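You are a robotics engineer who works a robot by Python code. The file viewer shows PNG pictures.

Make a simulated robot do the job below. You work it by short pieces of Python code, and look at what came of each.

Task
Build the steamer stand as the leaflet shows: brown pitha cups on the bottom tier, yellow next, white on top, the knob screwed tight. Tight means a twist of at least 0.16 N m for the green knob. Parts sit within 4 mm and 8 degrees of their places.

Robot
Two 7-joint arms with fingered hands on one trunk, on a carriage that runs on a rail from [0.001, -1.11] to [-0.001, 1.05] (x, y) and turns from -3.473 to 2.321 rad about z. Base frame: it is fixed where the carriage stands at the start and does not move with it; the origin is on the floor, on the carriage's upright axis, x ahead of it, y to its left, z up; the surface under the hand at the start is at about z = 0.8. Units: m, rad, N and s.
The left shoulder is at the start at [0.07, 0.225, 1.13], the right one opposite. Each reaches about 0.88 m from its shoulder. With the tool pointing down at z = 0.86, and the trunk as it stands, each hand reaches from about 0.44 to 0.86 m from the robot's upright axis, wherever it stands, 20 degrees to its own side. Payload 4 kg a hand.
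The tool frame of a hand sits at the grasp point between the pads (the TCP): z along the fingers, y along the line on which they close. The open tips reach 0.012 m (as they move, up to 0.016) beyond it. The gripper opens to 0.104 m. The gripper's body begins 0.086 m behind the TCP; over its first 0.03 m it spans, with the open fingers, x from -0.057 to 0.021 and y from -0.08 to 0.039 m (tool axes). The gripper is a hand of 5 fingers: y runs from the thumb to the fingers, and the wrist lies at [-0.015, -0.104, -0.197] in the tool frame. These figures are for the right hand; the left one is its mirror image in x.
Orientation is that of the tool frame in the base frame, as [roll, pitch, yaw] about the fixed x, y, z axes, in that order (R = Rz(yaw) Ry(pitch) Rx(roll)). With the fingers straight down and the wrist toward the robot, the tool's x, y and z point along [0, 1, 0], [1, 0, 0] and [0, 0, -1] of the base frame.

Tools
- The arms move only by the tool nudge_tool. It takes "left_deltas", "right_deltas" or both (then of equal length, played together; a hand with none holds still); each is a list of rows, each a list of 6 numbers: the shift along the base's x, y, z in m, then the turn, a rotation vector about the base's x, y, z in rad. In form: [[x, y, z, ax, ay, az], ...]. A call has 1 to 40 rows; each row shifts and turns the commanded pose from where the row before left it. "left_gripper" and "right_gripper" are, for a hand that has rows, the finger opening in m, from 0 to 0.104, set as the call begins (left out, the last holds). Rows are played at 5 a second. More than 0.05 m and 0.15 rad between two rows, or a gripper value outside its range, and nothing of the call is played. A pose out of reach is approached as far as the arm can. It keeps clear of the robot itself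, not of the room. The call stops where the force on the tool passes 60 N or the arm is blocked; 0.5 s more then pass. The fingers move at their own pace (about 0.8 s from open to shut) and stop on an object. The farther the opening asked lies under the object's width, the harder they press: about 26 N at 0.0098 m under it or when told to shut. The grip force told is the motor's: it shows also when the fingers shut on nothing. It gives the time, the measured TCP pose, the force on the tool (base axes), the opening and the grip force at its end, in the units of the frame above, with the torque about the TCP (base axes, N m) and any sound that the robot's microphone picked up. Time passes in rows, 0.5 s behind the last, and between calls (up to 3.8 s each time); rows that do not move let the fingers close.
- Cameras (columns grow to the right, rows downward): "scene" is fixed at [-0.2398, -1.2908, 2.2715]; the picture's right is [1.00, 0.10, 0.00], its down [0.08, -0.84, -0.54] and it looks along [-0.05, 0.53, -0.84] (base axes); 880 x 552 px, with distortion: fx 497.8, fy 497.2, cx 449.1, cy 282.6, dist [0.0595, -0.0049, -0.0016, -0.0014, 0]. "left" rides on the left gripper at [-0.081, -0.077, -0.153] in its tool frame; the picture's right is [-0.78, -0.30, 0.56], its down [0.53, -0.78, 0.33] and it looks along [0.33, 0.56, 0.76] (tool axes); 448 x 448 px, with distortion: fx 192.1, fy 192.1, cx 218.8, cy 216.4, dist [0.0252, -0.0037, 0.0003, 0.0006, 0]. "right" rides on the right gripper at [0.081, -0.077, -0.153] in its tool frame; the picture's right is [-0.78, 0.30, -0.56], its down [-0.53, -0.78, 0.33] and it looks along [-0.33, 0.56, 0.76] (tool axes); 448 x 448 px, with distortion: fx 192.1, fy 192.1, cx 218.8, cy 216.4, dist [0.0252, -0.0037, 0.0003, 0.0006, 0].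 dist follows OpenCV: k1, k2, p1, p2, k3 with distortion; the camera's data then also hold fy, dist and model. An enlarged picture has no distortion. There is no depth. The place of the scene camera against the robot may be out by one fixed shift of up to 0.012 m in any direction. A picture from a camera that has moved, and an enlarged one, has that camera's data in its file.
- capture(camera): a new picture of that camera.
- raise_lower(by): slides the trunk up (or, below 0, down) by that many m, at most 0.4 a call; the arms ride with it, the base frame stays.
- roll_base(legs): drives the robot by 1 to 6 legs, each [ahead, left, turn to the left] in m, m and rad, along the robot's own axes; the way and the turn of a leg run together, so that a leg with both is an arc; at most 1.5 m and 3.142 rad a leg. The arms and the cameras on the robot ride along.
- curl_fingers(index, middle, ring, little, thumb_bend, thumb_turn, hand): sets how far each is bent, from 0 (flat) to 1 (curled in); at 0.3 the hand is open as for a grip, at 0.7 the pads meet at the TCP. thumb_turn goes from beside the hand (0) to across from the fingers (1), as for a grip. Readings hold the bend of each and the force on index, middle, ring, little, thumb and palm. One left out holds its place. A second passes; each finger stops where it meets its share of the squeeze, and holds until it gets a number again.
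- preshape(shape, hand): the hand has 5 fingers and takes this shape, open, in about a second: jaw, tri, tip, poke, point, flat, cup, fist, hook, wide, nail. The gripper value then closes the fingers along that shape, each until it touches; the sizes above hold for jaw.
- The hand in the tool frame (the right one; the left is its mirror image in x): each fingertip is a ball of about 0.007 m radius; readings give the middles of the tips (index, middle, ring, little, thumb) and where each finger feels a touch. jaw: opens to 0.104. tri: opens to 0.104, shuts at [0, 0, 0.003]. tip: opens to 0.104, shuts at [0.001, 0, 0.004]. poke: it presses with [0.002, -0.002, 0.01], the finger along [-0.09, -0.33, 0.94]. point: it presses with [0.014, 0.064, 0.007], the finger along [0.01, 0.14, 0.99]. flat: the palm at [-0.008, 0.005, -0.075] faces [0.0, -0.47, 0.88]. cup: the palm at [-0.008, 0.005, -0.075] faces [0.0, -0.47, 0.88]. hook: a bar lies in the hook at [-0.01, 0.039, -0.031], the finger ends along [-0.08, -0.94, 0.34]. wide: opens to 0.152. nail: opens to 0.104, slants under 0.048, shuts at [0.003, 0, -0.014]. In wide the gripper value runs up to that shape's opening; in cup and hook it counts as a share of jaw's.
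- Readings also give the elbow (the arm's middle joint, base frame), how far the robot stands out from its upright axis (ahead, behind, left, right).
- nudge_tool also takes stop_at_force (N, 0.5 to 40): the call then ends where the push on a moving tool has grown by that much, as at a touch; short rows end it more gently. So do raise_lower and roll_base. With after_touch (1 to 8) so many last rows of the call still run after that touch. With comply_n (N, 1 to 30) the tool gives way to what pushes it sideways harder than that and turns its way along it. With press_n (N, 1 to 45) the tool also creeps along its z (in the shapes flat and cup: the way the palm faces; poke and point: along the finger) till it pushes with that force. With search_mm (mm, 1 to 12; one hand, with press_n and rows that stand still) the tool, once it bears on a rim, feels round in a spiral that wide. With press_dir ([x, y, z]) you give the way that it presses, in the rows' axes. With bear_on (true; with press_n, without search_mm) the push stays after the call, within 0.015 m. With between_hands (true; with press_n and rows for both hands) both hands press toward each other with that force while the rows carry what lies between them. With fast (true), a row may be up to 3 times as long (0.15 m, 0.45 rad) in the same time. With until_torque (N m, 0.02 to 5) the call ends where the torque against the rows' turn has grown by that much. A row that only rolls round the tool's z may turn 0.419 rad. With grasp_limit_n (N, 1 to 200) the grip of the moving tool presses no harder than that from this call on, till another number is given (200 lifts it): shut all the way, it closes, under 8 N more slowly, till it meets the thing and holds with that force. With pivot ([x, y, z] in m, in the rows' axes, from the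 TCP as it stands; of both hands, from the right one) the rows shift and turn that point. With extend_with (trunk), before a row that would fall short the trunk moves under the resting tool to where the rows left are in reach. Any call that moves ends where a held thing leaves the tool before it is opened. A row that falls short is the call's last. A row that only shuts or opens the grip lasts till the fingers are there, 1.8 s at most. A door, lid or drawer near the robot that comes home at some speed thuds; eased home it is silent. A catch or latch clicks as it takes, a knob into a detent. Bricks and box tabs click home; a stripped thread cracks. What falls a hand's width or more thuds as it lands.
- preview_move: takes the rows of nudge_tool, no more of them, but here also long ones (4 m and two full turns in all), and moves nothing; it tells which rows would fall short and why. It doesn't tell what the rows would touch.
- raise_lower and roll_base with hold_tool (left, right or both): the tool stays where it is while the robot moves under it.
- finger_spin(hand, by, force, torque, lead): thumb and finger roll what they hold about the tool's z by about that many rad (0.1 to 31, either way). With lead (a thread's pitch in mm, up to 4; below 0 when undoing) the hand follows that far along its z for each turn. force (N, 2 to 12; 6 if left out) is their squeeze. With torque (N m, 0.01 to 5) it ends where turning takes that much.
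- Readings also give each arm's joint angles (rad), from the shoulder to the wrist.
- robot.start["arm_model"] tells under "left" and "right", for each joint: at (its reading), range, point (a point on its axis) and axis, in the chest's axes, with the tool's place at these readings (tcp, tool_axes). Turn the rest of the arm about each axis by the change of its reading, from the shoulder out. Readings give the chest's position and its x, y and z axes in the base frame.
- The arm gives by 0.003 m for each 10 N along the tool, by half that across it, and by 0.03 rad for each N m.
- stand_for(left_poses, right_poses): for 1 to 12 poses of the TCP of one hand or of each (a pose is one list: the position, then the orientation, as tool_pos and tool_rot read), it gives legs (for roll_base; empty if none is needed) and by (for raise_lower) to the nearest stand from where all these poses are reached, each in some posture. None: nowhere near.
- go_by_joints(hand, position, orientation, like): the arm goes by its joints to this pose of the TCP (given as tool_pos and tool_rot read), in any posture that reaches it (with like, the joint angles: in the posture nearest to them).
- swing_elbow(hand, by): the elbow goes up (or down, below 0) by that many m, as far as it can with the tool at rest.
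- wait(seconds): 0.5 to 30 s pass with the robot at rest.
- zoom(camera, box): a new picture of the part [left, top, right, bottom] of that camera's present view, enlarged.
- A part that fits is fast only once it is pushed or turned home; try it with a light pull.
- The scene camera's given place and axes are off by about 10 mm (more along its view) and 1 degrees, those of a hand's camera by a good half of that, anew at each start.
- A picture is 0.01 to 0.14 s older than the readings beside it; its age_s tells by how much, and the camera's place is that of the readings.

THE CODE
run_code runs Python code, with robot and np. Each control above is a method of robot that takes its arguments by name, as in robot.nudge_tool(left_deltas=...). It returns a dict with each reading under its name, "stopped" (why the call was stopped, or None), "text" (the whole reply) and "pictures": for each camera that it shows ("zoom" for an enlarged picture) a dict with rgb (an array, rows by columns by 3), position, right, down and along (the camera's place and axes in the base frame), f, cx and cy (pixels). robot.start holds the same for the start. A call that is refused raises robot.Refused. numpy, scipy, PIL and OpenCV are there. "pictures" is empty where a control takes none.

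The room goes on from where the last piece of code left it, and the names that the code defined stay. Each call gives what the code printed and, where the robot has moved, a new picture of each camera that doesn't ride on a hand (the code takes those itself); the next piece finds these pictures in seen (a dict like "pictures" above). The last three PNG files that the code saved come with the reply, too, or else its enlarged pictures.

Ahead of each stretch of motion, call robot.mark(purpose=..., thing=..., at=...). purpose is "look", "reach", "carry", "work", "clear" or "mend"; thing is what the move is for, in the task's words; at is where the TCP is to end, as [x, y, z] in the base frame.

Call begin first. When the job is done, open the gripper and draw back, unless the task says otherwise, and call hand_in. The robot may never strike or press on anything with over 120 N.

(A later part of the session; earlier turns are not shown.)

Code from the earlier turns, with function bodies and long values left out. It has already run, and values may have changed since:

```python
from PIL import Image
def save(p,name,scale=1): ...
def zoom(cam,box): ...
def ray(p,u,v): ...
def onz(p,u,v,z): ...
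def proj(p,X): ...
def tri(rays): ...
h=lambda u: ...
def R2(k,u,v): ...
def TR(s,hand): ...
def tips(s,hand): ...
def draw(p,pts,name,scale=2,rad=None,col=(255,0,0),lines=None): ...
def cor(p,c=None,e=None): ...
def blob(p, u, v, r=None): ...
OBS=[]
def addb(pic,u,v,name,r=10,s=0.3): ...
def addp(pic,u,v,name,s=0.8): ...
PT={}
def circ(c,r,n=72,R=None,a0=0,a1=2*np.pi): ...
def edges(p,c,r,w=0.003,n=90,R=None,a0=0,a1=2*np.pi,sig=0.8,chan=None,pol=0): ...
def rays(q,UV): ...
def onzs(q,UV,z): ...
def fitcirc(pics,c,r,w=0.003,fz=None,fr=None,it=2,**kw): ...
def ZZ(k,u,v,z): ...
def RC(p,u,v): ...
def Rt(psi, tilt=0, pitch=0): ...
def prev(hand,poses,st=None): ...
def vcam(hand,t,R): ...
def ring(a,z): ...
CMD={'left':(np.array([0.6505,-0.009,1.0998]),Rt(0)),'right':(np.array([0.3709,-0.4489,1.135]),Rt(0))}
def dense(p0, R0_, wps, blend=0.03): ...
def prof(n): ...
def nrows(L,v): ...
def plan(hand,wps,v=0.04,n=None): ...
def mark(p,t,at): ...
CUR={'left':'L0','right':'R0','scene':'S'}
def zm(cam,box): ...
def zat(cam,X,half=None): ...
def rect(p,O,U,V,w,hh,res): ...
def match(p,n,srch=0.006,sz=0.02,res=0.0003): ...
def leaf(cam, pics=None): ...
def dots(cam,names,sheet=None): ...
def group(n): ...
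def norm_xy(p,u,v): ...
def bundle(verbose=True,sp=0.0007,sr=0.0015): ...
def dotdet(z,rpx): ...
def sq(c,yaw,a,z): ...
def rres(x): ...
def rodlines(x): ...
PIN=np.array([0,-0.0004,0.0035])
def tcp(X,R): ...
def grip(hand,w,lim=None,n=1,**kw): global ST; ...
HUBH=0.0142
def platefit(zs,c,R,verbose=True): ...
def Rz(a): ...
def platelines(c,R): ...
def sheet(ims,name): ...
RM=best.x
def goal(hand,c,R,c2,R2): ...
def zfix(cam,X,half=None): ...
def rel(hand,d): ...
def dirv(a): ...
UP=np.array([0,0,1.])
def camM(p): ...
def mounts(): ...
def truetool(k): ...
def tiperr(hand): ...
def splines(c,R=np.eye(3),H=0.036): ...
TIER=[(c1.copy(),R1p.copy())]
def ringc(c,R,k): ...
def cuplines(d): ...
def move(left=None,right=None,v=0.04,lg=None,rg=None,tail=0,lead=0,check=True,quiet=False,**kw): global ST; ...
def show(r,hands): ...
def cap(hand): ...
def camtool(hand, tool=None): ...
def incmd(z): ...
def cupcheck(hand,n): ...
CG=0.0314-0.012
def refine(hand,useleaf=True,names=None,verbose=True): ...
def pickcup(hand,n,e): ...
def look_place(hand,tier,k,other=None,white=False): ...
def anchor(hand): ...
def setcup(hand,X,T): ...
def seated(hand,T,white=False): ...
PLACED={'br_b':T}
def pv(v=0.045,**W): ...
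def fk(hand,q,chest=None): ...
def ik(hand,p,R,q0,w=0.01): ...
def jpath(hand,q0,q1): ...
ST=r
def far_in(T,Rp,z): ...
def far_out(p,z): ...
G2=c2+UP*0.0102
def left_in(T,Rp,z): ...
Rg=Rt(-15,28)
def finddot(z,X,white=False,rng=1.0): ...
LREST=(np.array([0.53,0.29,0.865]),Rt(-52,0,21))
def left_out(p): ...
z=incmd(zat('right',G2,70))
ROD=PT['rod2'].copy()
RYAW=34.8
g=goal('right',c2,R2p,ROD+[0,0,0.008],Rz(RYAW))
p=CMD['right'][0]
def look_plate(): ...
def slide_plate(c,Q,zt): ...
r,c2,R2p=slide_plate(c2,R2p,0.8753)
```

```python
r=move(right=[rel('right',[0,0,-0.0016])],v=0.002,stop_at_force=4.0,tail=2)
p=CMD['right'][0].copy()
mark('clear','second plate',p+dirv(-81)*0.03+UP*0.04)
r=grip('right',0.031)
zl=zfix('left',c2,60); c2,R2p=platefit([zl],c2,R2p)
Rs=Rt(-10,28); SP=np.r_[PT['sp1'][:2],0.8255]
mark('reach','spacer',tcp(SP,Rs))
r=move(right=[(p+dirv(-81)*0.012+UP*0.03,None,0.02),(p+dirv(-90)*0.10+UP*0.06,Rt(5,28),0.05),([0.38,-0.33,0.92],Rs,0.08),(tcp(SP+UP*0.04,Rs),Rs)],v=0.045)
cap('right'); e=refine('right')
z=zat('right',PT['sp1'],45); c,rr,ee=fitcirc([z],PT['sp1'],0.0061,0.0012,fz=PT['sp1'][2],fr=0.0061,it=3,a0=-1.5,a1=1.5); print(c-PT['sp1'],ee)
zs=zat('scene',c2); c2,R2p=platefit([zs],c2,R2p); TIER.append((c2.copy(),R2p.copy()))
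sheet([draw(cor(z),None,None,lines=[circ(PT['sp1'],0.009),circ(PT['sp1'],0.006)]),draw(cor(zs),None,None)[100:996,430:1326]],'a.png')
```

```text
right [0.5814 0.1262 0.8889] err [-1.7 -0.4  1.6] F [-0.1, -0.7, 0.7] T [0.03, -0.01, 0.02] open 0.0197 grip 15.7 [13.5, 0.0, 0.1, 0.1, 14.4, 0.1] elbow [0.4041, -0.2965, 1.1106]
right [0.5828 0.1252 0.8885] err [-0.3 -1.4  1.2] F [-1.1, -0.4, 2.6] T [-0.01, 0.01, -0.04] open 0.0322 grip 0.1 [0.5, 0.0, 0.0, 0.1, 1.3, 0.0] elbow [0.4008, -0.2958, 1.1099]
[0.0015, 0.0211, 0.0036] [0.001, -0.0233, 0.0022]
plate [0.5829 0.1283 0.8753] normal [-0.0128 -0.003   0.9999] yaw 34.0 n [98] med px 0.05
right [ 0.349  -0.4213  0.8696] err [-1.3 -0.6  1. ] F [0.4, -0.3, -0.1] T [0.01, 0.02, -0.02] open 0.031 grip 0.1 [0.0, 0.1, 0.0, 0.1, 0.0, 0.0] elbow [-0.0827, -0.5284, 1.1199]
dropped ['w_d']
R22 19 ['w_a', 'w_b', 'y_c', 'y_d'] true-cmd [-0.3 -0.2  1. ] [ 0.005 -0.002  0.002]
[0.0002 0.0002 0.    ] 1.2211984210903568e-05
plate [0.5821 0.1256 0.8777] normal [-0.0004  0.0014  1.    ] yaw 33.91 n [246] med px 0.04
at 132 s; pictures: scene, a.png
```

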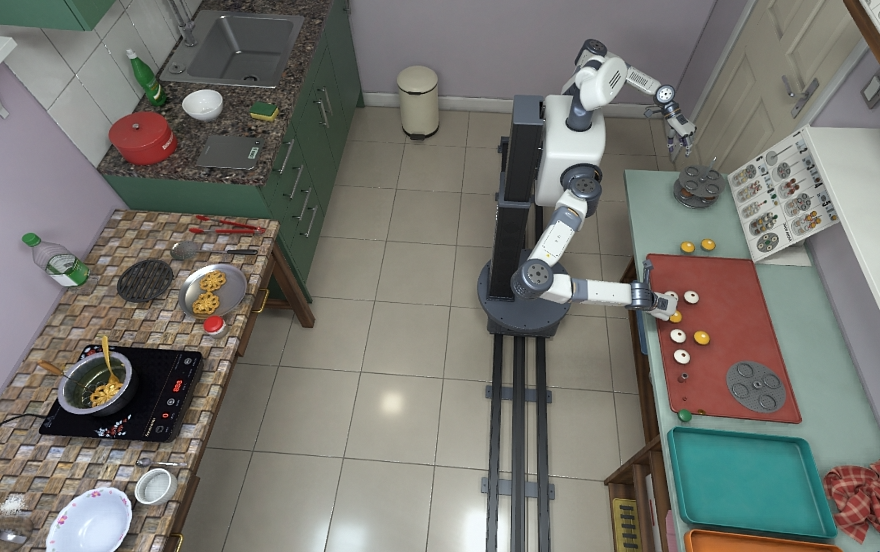

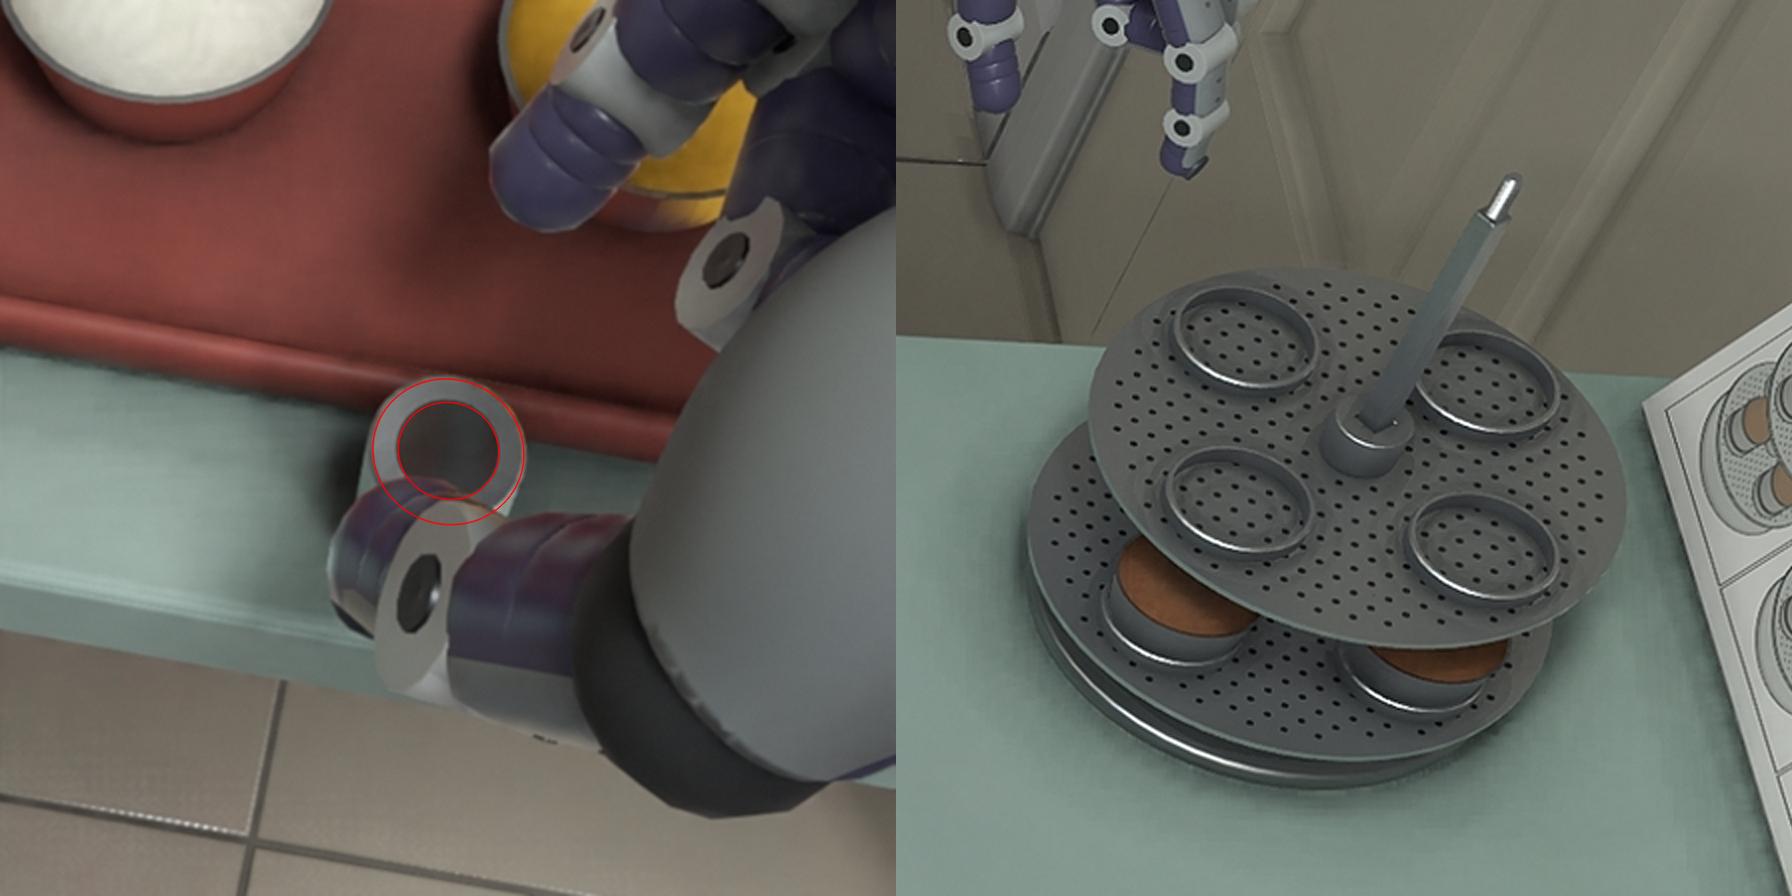

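```python
TIER[1]=(np.array([0.5829,0.1281,0.8753]),Rz(33.9))
def spacer_up(SP,e,Rs,psi=30):
    r=move(right=[(tcp(SP,Rs)-e,Rs)],v=0.016)
    r=grip('right',0.0,10)
    Rp=Rt(psi,28); p=CMD['right'][0]
    mark('carry','spacer',tcp([ROD[0],ROD[1],TIER[-1][0][2]+HUBH+0.026],Rp))
    r=move(right=[(p+UP*0.07,None,0.04),([0.47,-0.2,1.0],Rt(10,28),0.1),(tcp(ROD+[-0.01,-0.03,0.055],Rp),Rp,0.03),(tcp(ROD+[0.0007,0.0,0.034],Rp),Rp)],v=0.045)
    cap('right'); refine('right'); cap('left'); refine('left')
    zl=zat('left',ROD+UP*0.015); zr=zat('right',ROD+UP*0.03); zs=zat('scene',ROD)
    LN=rodlines(RM)+splines(ROD+UP*0.044)
    sheet([draw(cor(zl),None,None,lines=LN),draw(cor(zr),None,None,lines=LN),draw(cor(zl),None,None),draw(cor(zs),None,None,lines=LN)[100:996,430:1326]],'a.png')
    t,R=truetool(CUR['right']); c0=t+R@PIN+UP*0.010
    c,rr,ee=fitcirc([zr],c0,0.0061,0.0016,fz=c0[2],fr=0.0061,it=3); print('top-rod',((c-ROD)*1000).round(1),ee)
    return zl,zr,zs,c
zl,zr,zs,ctop=spacer_up(SP,e,Rs)
```

```text
right [ 0.3502 -0.4203  0.8279] err [-0.4  0.1  0.3] F [0.0, -0.3, 0.0] T [0.0, -0.04, 0.03] open 0.031 grip 0.0 [0.0, 0.0, 0.0, 0.0, 0.1, 0.1] elbow [-0.0678, -0.5353, 1.1185]
right [ 0.3506 -0.4206  0.8277] err [ 0.  -0.2  0.1] F [0.3, -0.2, 1.0] T [0.0, 0.04, 0.01] open 0.0137 grip 9.9 [9.4, 0.1, 0.1, 0.1, 9.5, 0.0] elbow [-0.0678, -0.5353, 1.1185]
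[0.0005, 0.0142, 0.0035] [-0.0004, -0.0126, 0.0025]
right [0.5841 0.1255 1.0281] err [-0.8 -0.6 -0.3] F [0.5, -0.7, -0.9] T [0.0, 0.01, -0.02] open 0.0141 grip 9.8 [9.4, 0.0, 0.0, 0.0, 9.3, 0.0] elbow [0.3993, -0.3022, 1.1742]
R23 3 ['y_c'] true-cmd [-0.5 -0.6 -0.9] [-0.001 -0.002  0.001]
L15 23 ['y_c', 'y_d'] true-cmd [-0.9 -0.  -0.7] [-0.001 -0.002 -0.001]
top-rod [ 1.8  0.5 43.1] 5.4344119961118736e-05
at 139 s; pictures: scene, a.png
```

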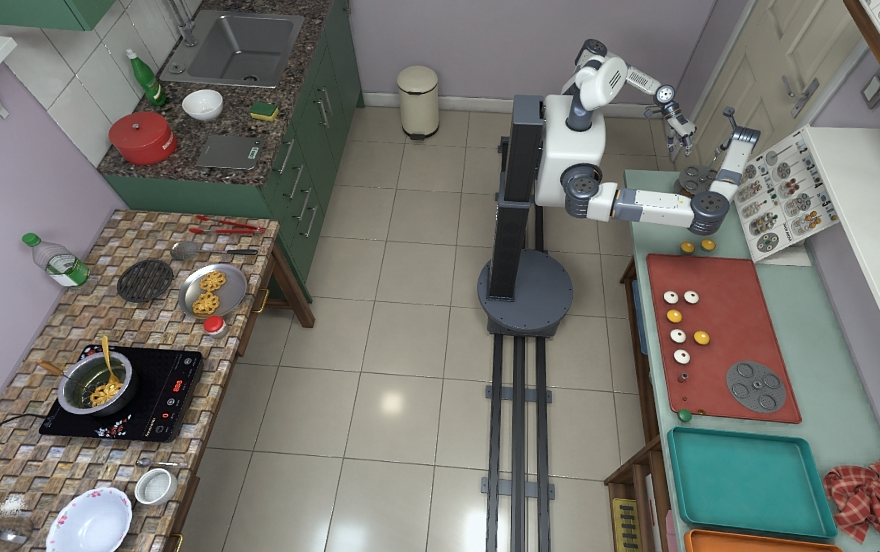

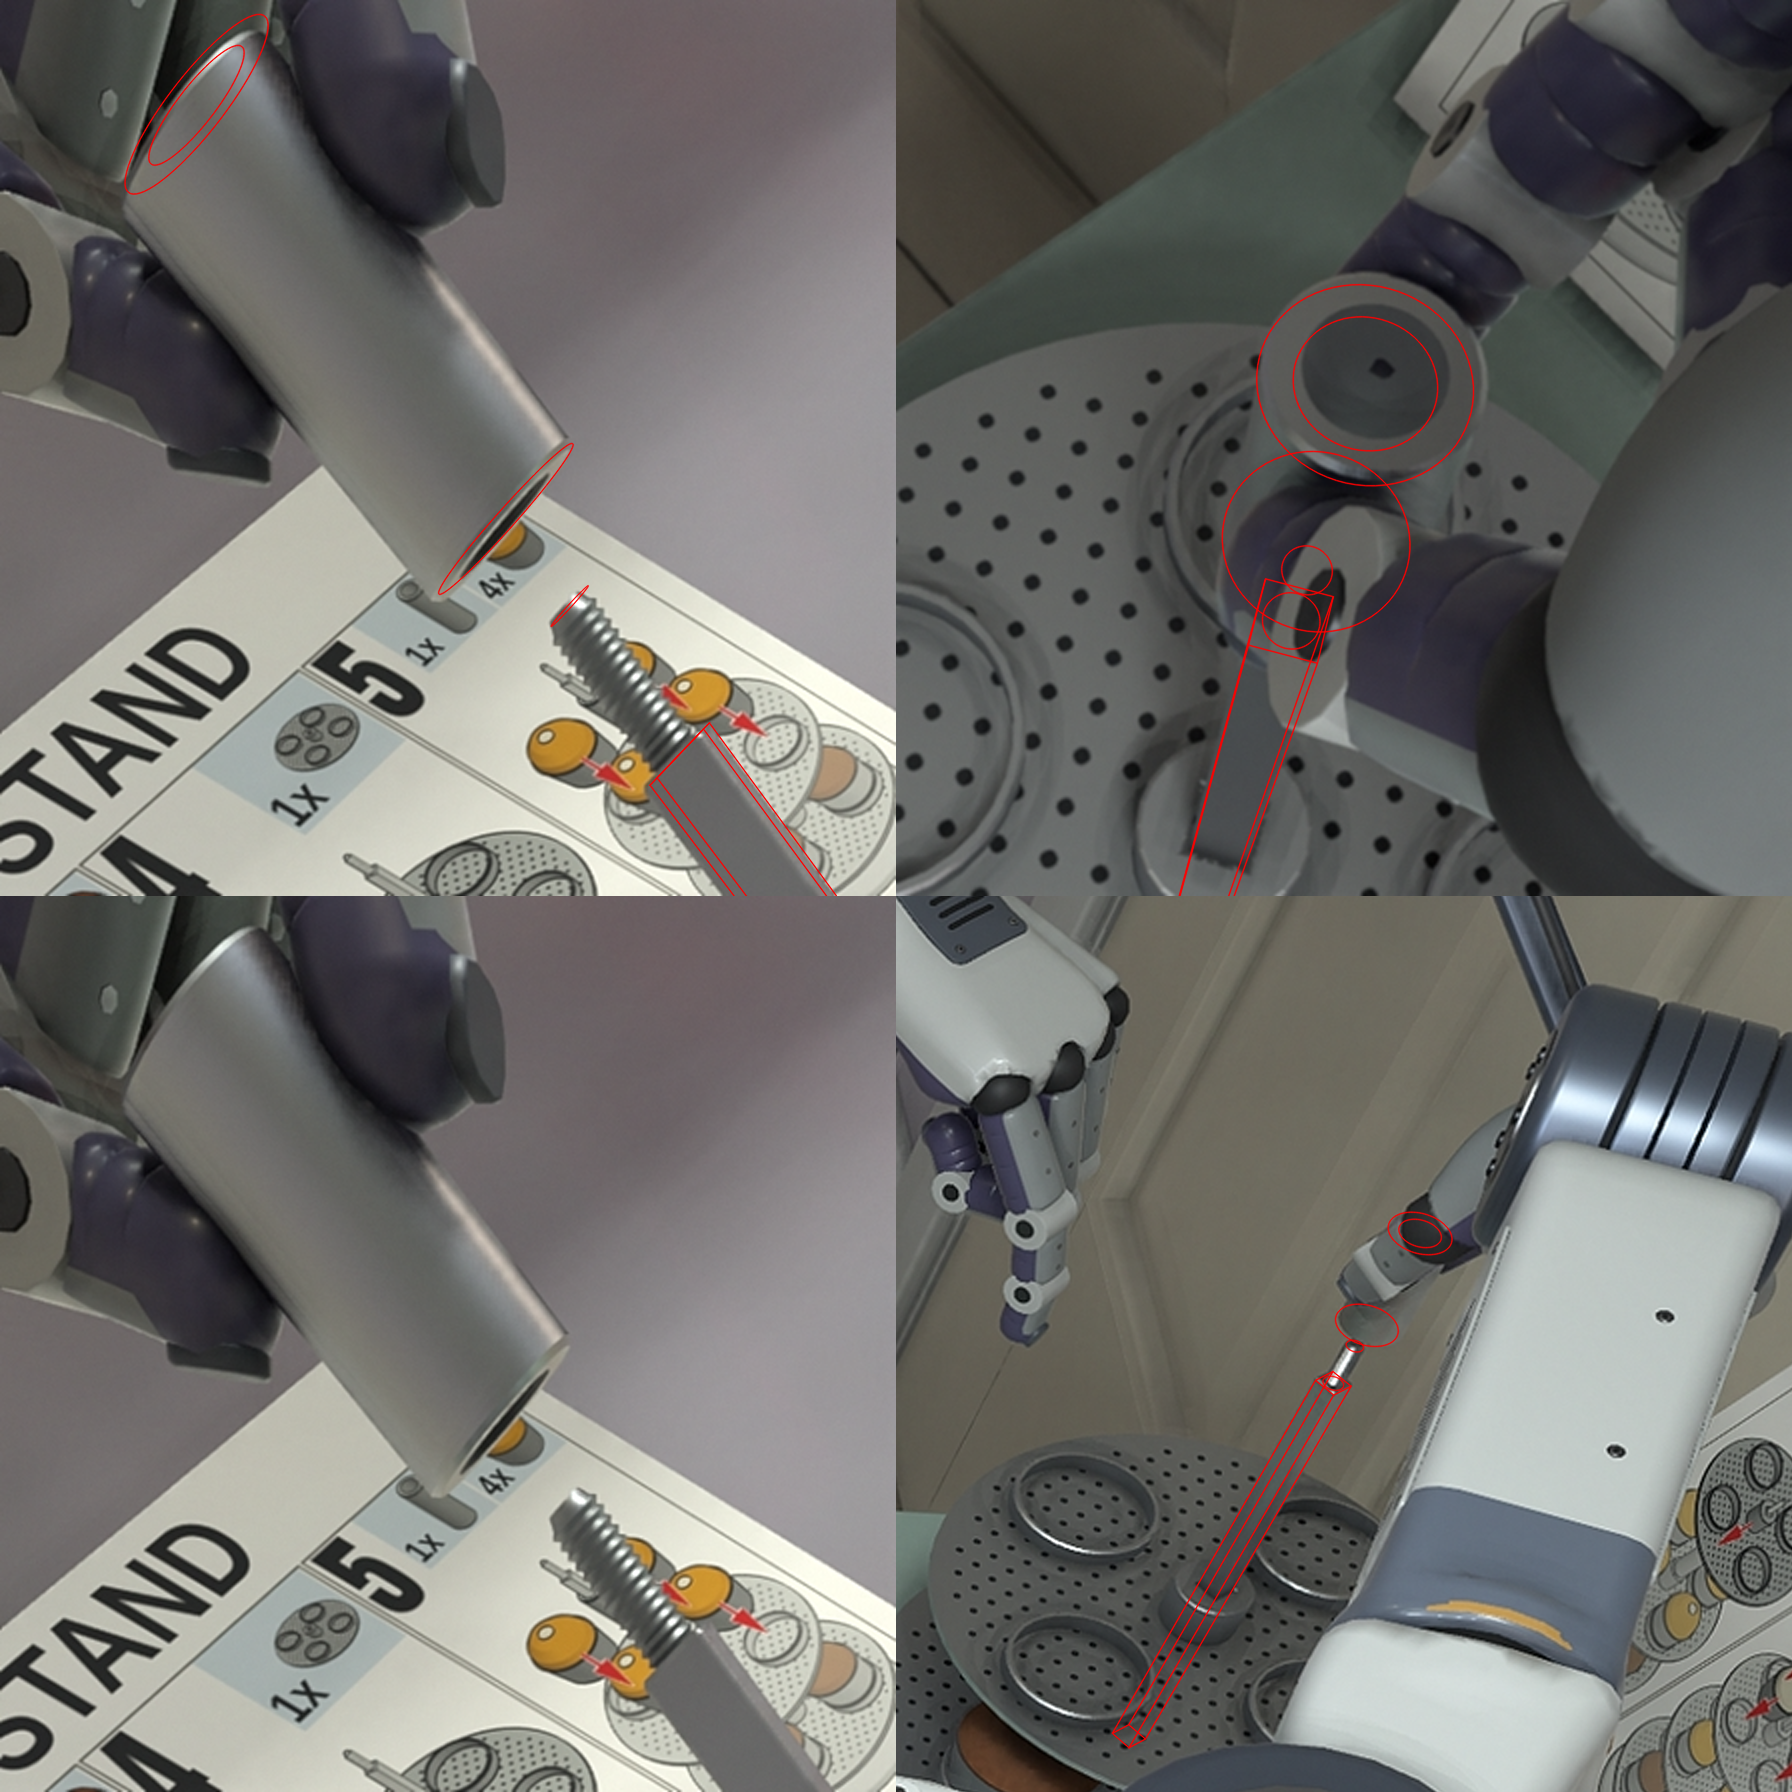

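```python
Xt,e=tri([ray(cor(zr),*proj(cor(zr),ctop)[0]),RC(zl,194,116)]); print(Xt-ROD,e)
Xb,e=tri([RC(zs,1369-896+430,1326-896+100),RC(zl,502,519)]); print(Xb-ROD,e)
def spacer_down(Xt,Xb):
    d=-(0.35*Xt+0.65*Xb-ROD); d[2]=0; print(d); d=np.clip(d,-0.002,0.002)
    drop=Xb[2]-(TIER[-1][0][2]+HUBH)
    r=move(right=[(CMD['right'][0]+d-UP*0.005,None,0.003),rel('right',d-UP*(drop+0.0005))],v=0.006,stop_at_force=3.5)
    zl=zfix('left',[ROD[0],ROD[1],CMD['right'][0][2]-0.015])
    return r,draw(cor(zl),None,None,lines=splines(np.r_[ROD[:2],TIER[-1][0][2]+HUBH+0.036]))
r,im1=spacer_down(Xt,Xb)
ims=[im1]
if not r['stopped']:
    p=CMD['right'][0].copy(); n='y_b'; Rc=Rt(34)
    mark('reach','yellow pitha cup',tcp(PT[n]-UP*CG,Rc))
    r=move(right=[(p+dirv(-60)*0.07+UP*0.03,None,0.04),([0.53,-0.3,0.93],Rt(34,8),0.1),(tcp(PT[n]+UP*0.06+[0,0.03,0],Rc),Rc,0.03),(tcp(PT[n]+UP*0.025,Rc),Rc)],rg=0.06,lead=1,v=0.045)
    cap('right'); e=refine('right'); ims.append(draw(cor(zat('right',PT[n],50)),None,None,lines=cuplines(PT[n])))
sheet(ims,'a.png')
```

```text
[0.0012 0.0001 0.044 ] [np.float64(0.0003069148113539085), np.float64(0.00030691481135411246)]
[ 0.0006 -0.0005  0.0082] [np.float64(9.895065777263045e-05), np.float64(9.895065777242253e-05)]
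[-0.0008  0.0003  0.    ]
right [0.5847 0.125  0.9191] err [ 0.6 -1.4  1.2] F [-0.9, -0.1, -0.8] T [0.0, -0.02, -0.02] open 0.0137 grip 10.1 [9.1, 0.0, 0.0, 0.1, 9.1, 0.1] elbow [0.3962, -0.2997, 1.115]
right [ 0.4903 -0.5147  0.8655] err [-0.8 -1.7 -0.2] F [-0.3, 0.2, -0.7] T [-0.01, 0.01, 0.0] open 0.0611 grip 0.0 [0.0, 0.0, 0.0, 0.0, 0.0, 0.0] elbow [0.101, -0.5641, 1.1244]
R24 9 ['w_a', 'w_b', 'w_c', 'w_d', 'y_a', 'y_b'] true-cmd [-0.7 -1.7  0.6] [0.001 0.001 0.002]
at 149 s; pictures: scene, a.png
```

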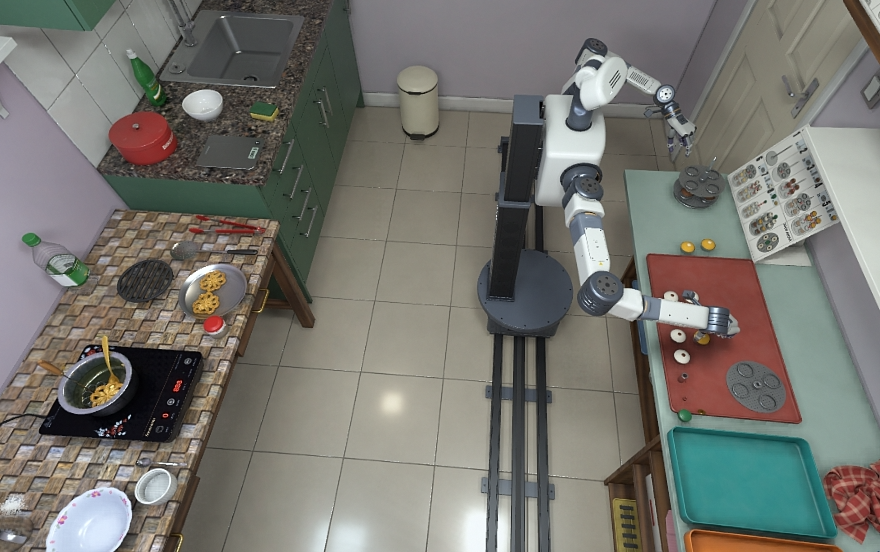

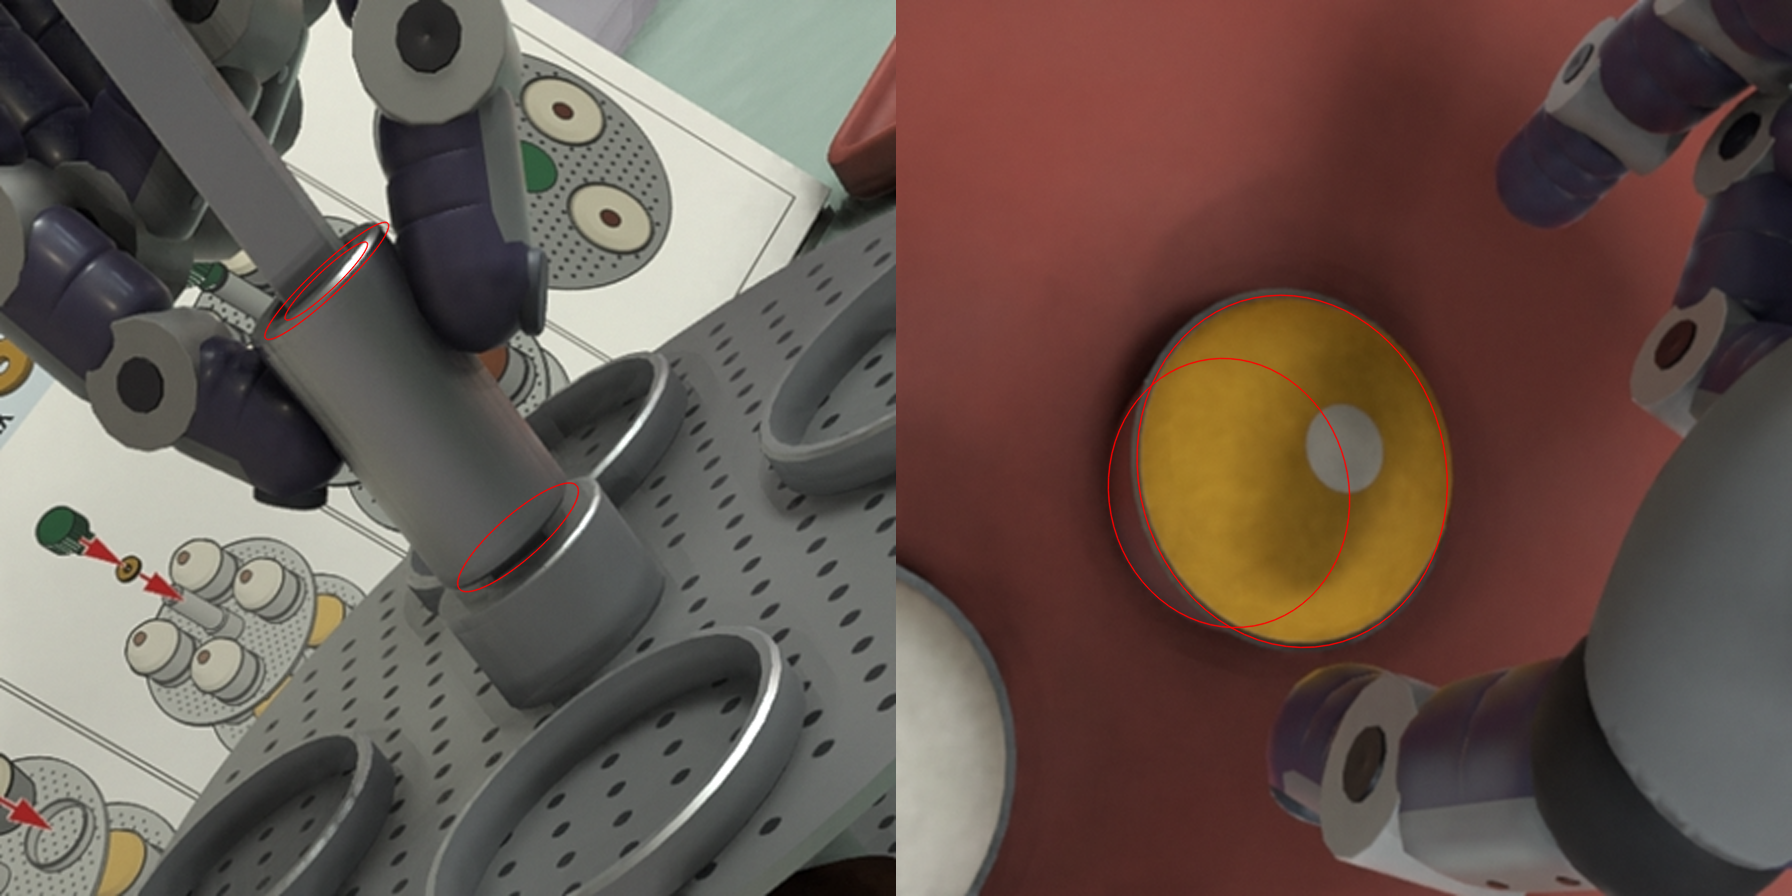

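```python
def look_place(hand,tier,k,other=None,white=False,name='a.png'):
    cap(hand); e=refine(hand); t,R=truetool(CUR[hand]); pin=t+R@PIN
    zp=zat(hand,TIER[tier][0],80); c,Q=platefit([zp],*TIER[tier]); T=ringc(c,Q,k)
    z=zat(hand,pin+UP*0.005); D=pin+UP*CG; u,v,a=finddot(z,D,white); X=onz(cor(z),u,v,D[2])
    print('dot-pin',((X-D)*1000).round(1),'area',round(a,2),'dot-ring',((X-T)*1000).round(1))
    ok=0.7<a<1.0 and np.linalg.norm(X-D)<0.0025 and np.linalg.norm((X-T)[:2])<0.005 and np.linalg.norm(c-TIER[tier][0])<0.0025
    LN=cuplines(X)+[circ(T+UP*0.0055,0.0207)]
    ims=[draw(cor(z),None,None,lines=LN),draw(cor(zp),None,None,lines=LN)]
    if other:
        cap(other); refine(other,verbose=False); zo=zat(other,pin); ims+=[draw(cor(zo),None,None,lines=LN),draw(cor(zo),None,None)]
    sheet(ims,name)
    assert ok,'check the picture'
    return X,T,c,Q
def right_in(T,Rp): return [(tcp(T+dirv(-56)*0.05+UP*0.06,Rp),Rp,0.045),(tcp(T+UP*0.026,Rp),Rp)]
def near_in(T,Rp): return [(tcp(T+[-0.04,-0.055,0.06],Rp),Rp,0.05),(tcp(T+UP*0.026,Rp),Rp)]
def right_out(p): return [(p+UP*0.045+dirv(-56)*0.006,None,0.02),(p+UP*0.06+dirv(-70)*0.12,Rt(28),0.05)]
def near_out(p): return [(p+UP*0.045+dirv(214)*0.005,None,0.02),(p+UP*0.065+dirv(245)*0.10,Rt(-35),0.05)]
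def over(n,Rc): return [(tcp(PT[n]+UP*0.07+[0,0.04,0],Rc),Rc,0.04),(tcp(PT[n]+UP*0.025,Rc),Rc)]
def place(hand,n,X,T,nm):
    r=setcup(hand,X,T); PLACED[n]=T; im=seated(hand,T); Image.fromarray(im).save('b.png')
    assert not r['stopped'] or abs(CMD[hand][0][2]-(T[2]+0.0155))<0.0015,'stopped high'
    p=CMD[hand][0].copy(); mark('clear',nm,p+UP*0.045); grip(hand,0.058); return p
nm='yellow pitha cup'
r=pickcup('right',n,e); T=ringc(*TIER[1],3); Rp=Rt(34); mark('carry',nm,tcp(T+UP*0.012,Rp))
r=move(right=[(CMD['right'][0]+UP*0.06,None,0.035)]+right_in(T,Rp),v=0.045)
X,T,c,Q=look_place('right',1,3,'left',name='c.png')
p=place('right',n,X,T,nm)
n='y_a'; Rc=Rt(-40); mark('reach',nm,tcp(PT[n]-UP*CG,Rc))
r=move(right=right_out(p)+over(n,Rc),v=0.045)
cap('right'); e=refine('right'); assert any(o[3]==n and o[0]['pose']==CUR['right'] for o in OBS)
r=pickcup('right',n,e); T=ringc(*TIER[1],2); Rp=Rt(-42); mark('carry',nm,tcp(T+UP*0.012,Rp))
r=move(right=[(CMD['right'][0]+UP*0.06,None,0.035)]+near_in(T,Rp),v=0.045)
X,T,c,Q=look_place('right',1,2,'left')
```

```text
right [ 0.4919 -0.5098  0.8207] err [0.1 1.4 0.1] F [-1.2, -0.2, -0.1] T [0.02, 0.01, -0.04] open 0.0611 grip 0.1 [0.0, 0.0, 0.1, 0.0, 0.0, 0.0] elbow [0.1116, -0.5614, 1.1179]
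right [ 0.4918 -0.5099  0.8208] err [-0.   1.3  0.2] F [-0.1, 0.0, -0.5] T [0.02, 0.0, 0.0] open 0.0373 grip 8.1 [7.2, 0.0, 0.0, 0.0, 7.2, 0.0] elbow [0.1116, -0.5614, 1.1179]
[0.0002, 0.0252, 0.0034] [0.0001, -0.0297, 0.0026]
right [0.6118 0.0845 0.9065] err [-0.3 -0.8  1.7] F [-0.3, -0.1, -0.1] T [-0.01, 0.01, -0.02] open 0.038 grip 7.8 [7.3, 0.1, 0.0, 0.1, 7.2, 0.0] elbow [0.4045, -0.2804, 1.1128]
R25 10 ['y_c'] true-cmd [-0.6  0.4  1.3] [-0.001  0.     0.002]
plate [0.5834 0.128  0.8755] normal [-0.0007 -0.001   1.    ] yaw 33.97 n [203] med px 0.03
dot-pin [ 1.  -1.9  0. ] area 0.81 dot-ring [-0.1 -1.5 46.6]
right [0.6125 0.0866 0.8913] err [ 0.9 -0.6  0.7] F [0.1, 0.2, 0.1] T [-0.02, 0.03, 0.03] open 0.038 grip 7.9 [7.3, 0.1, 0.0, 0.0, 7.2, 0.0] elbow [0.4043, -0.2775, 1.1023]
right [0.6124 0.0866 0.8912] err [ 0.8 -0.6  0.6] F [0.7, -0.1, -0.7] T [-0.02, -0.01, 0.04] open 0.0597 grip 0.1 [0.1, 0.0, 0.0, 0.1, 0.1, 0.1] elbow [0.4028, -0.2766, 1.1047]
[0.0001, 0.036, 0.0046] [-0.0006, -0.037, 0.0034]
right [ 0.4198 -0.4418  0.8642] err [ 0.9 -0.3 -1.5] F [-0.3, -0.1, -1.0] T [0.02, -0.02, -0.01] open 0.06 grip 0.1 [0.1, 0.1, 0.0, 0.0, 0.0, 0.1] elbow [0.0713, -0.5641, 1.1308]
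dropped ['w_d']
R26 3 ['w_a', 'w_b', 'y_a'] true-cmd [ 2.4  0.1 -2.3] [ 0.004 -0.003  0.003]
right [ 0.4165 -0.4411  0.8235] err [-0.   0.5 -0.1] F [0.3, -0.2, -0.1] T [0.0, -0.01, -0.01] open 0.06 grip 0.1 [0.0, 0.0, 0.0, 0.0, 0.0, 0.0] elbow [0.0809, -0.5656, 1.1257]
right [ 0.4166 -0.4411  0.8235] err [ 0.1  0.5 -0.1] F [0.3, 0.0, 0.1] T [0.0, 0.0, 0.01] open 0.0385 grip 8.3 [7.4, 0.1, 0.0, 0.0, 7.1, 0.0] elbow [0.0809, -0.5656, 1.1257]
[-0.0002, 0.0262, 0.0032] [0.0002, -0.0286, 0.0036]
right [0.5412 0.0979 0.9048] err [ 1. -1.  0.] F [0.4, -0.5, -0.7] T [-0.03, 0.01, -0.01] open 0.0385 grip 8.1 [7.5, 0.1, 0.0, 0.0, 7.1, 0.0] elbow [0.4011, -0.1583, 1.1494]
dropped ['w_c', 'y_d']
R27 28 [] true-cmd [ 1.1  0.3 -0.3] [0.    0.003 0.006]
plate [0.5833 0.1284 0.8756] normal [ 0.0013 -0.0049  1.    ] yaw 33.76 n [182] med px 0.04
dot-pin [1.4 2.6 0. ] area 0.86 dot-ring [ 2.1  2.5 44.9]
Traceback (most recent call last):
  File "code52", line 33, in <module>
    X,T,c,Q=look_place('right',1,2,'left')
            ~~~~~~~~~~^^^^^^^^^^^^^^^^^^^^
  File "code52", line 12, in look_place
    assert ok,'check the picture'
           ^^
AssertionError: check the picture
at 171 s; pictures: scene, c.png, b.png, a.png
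```

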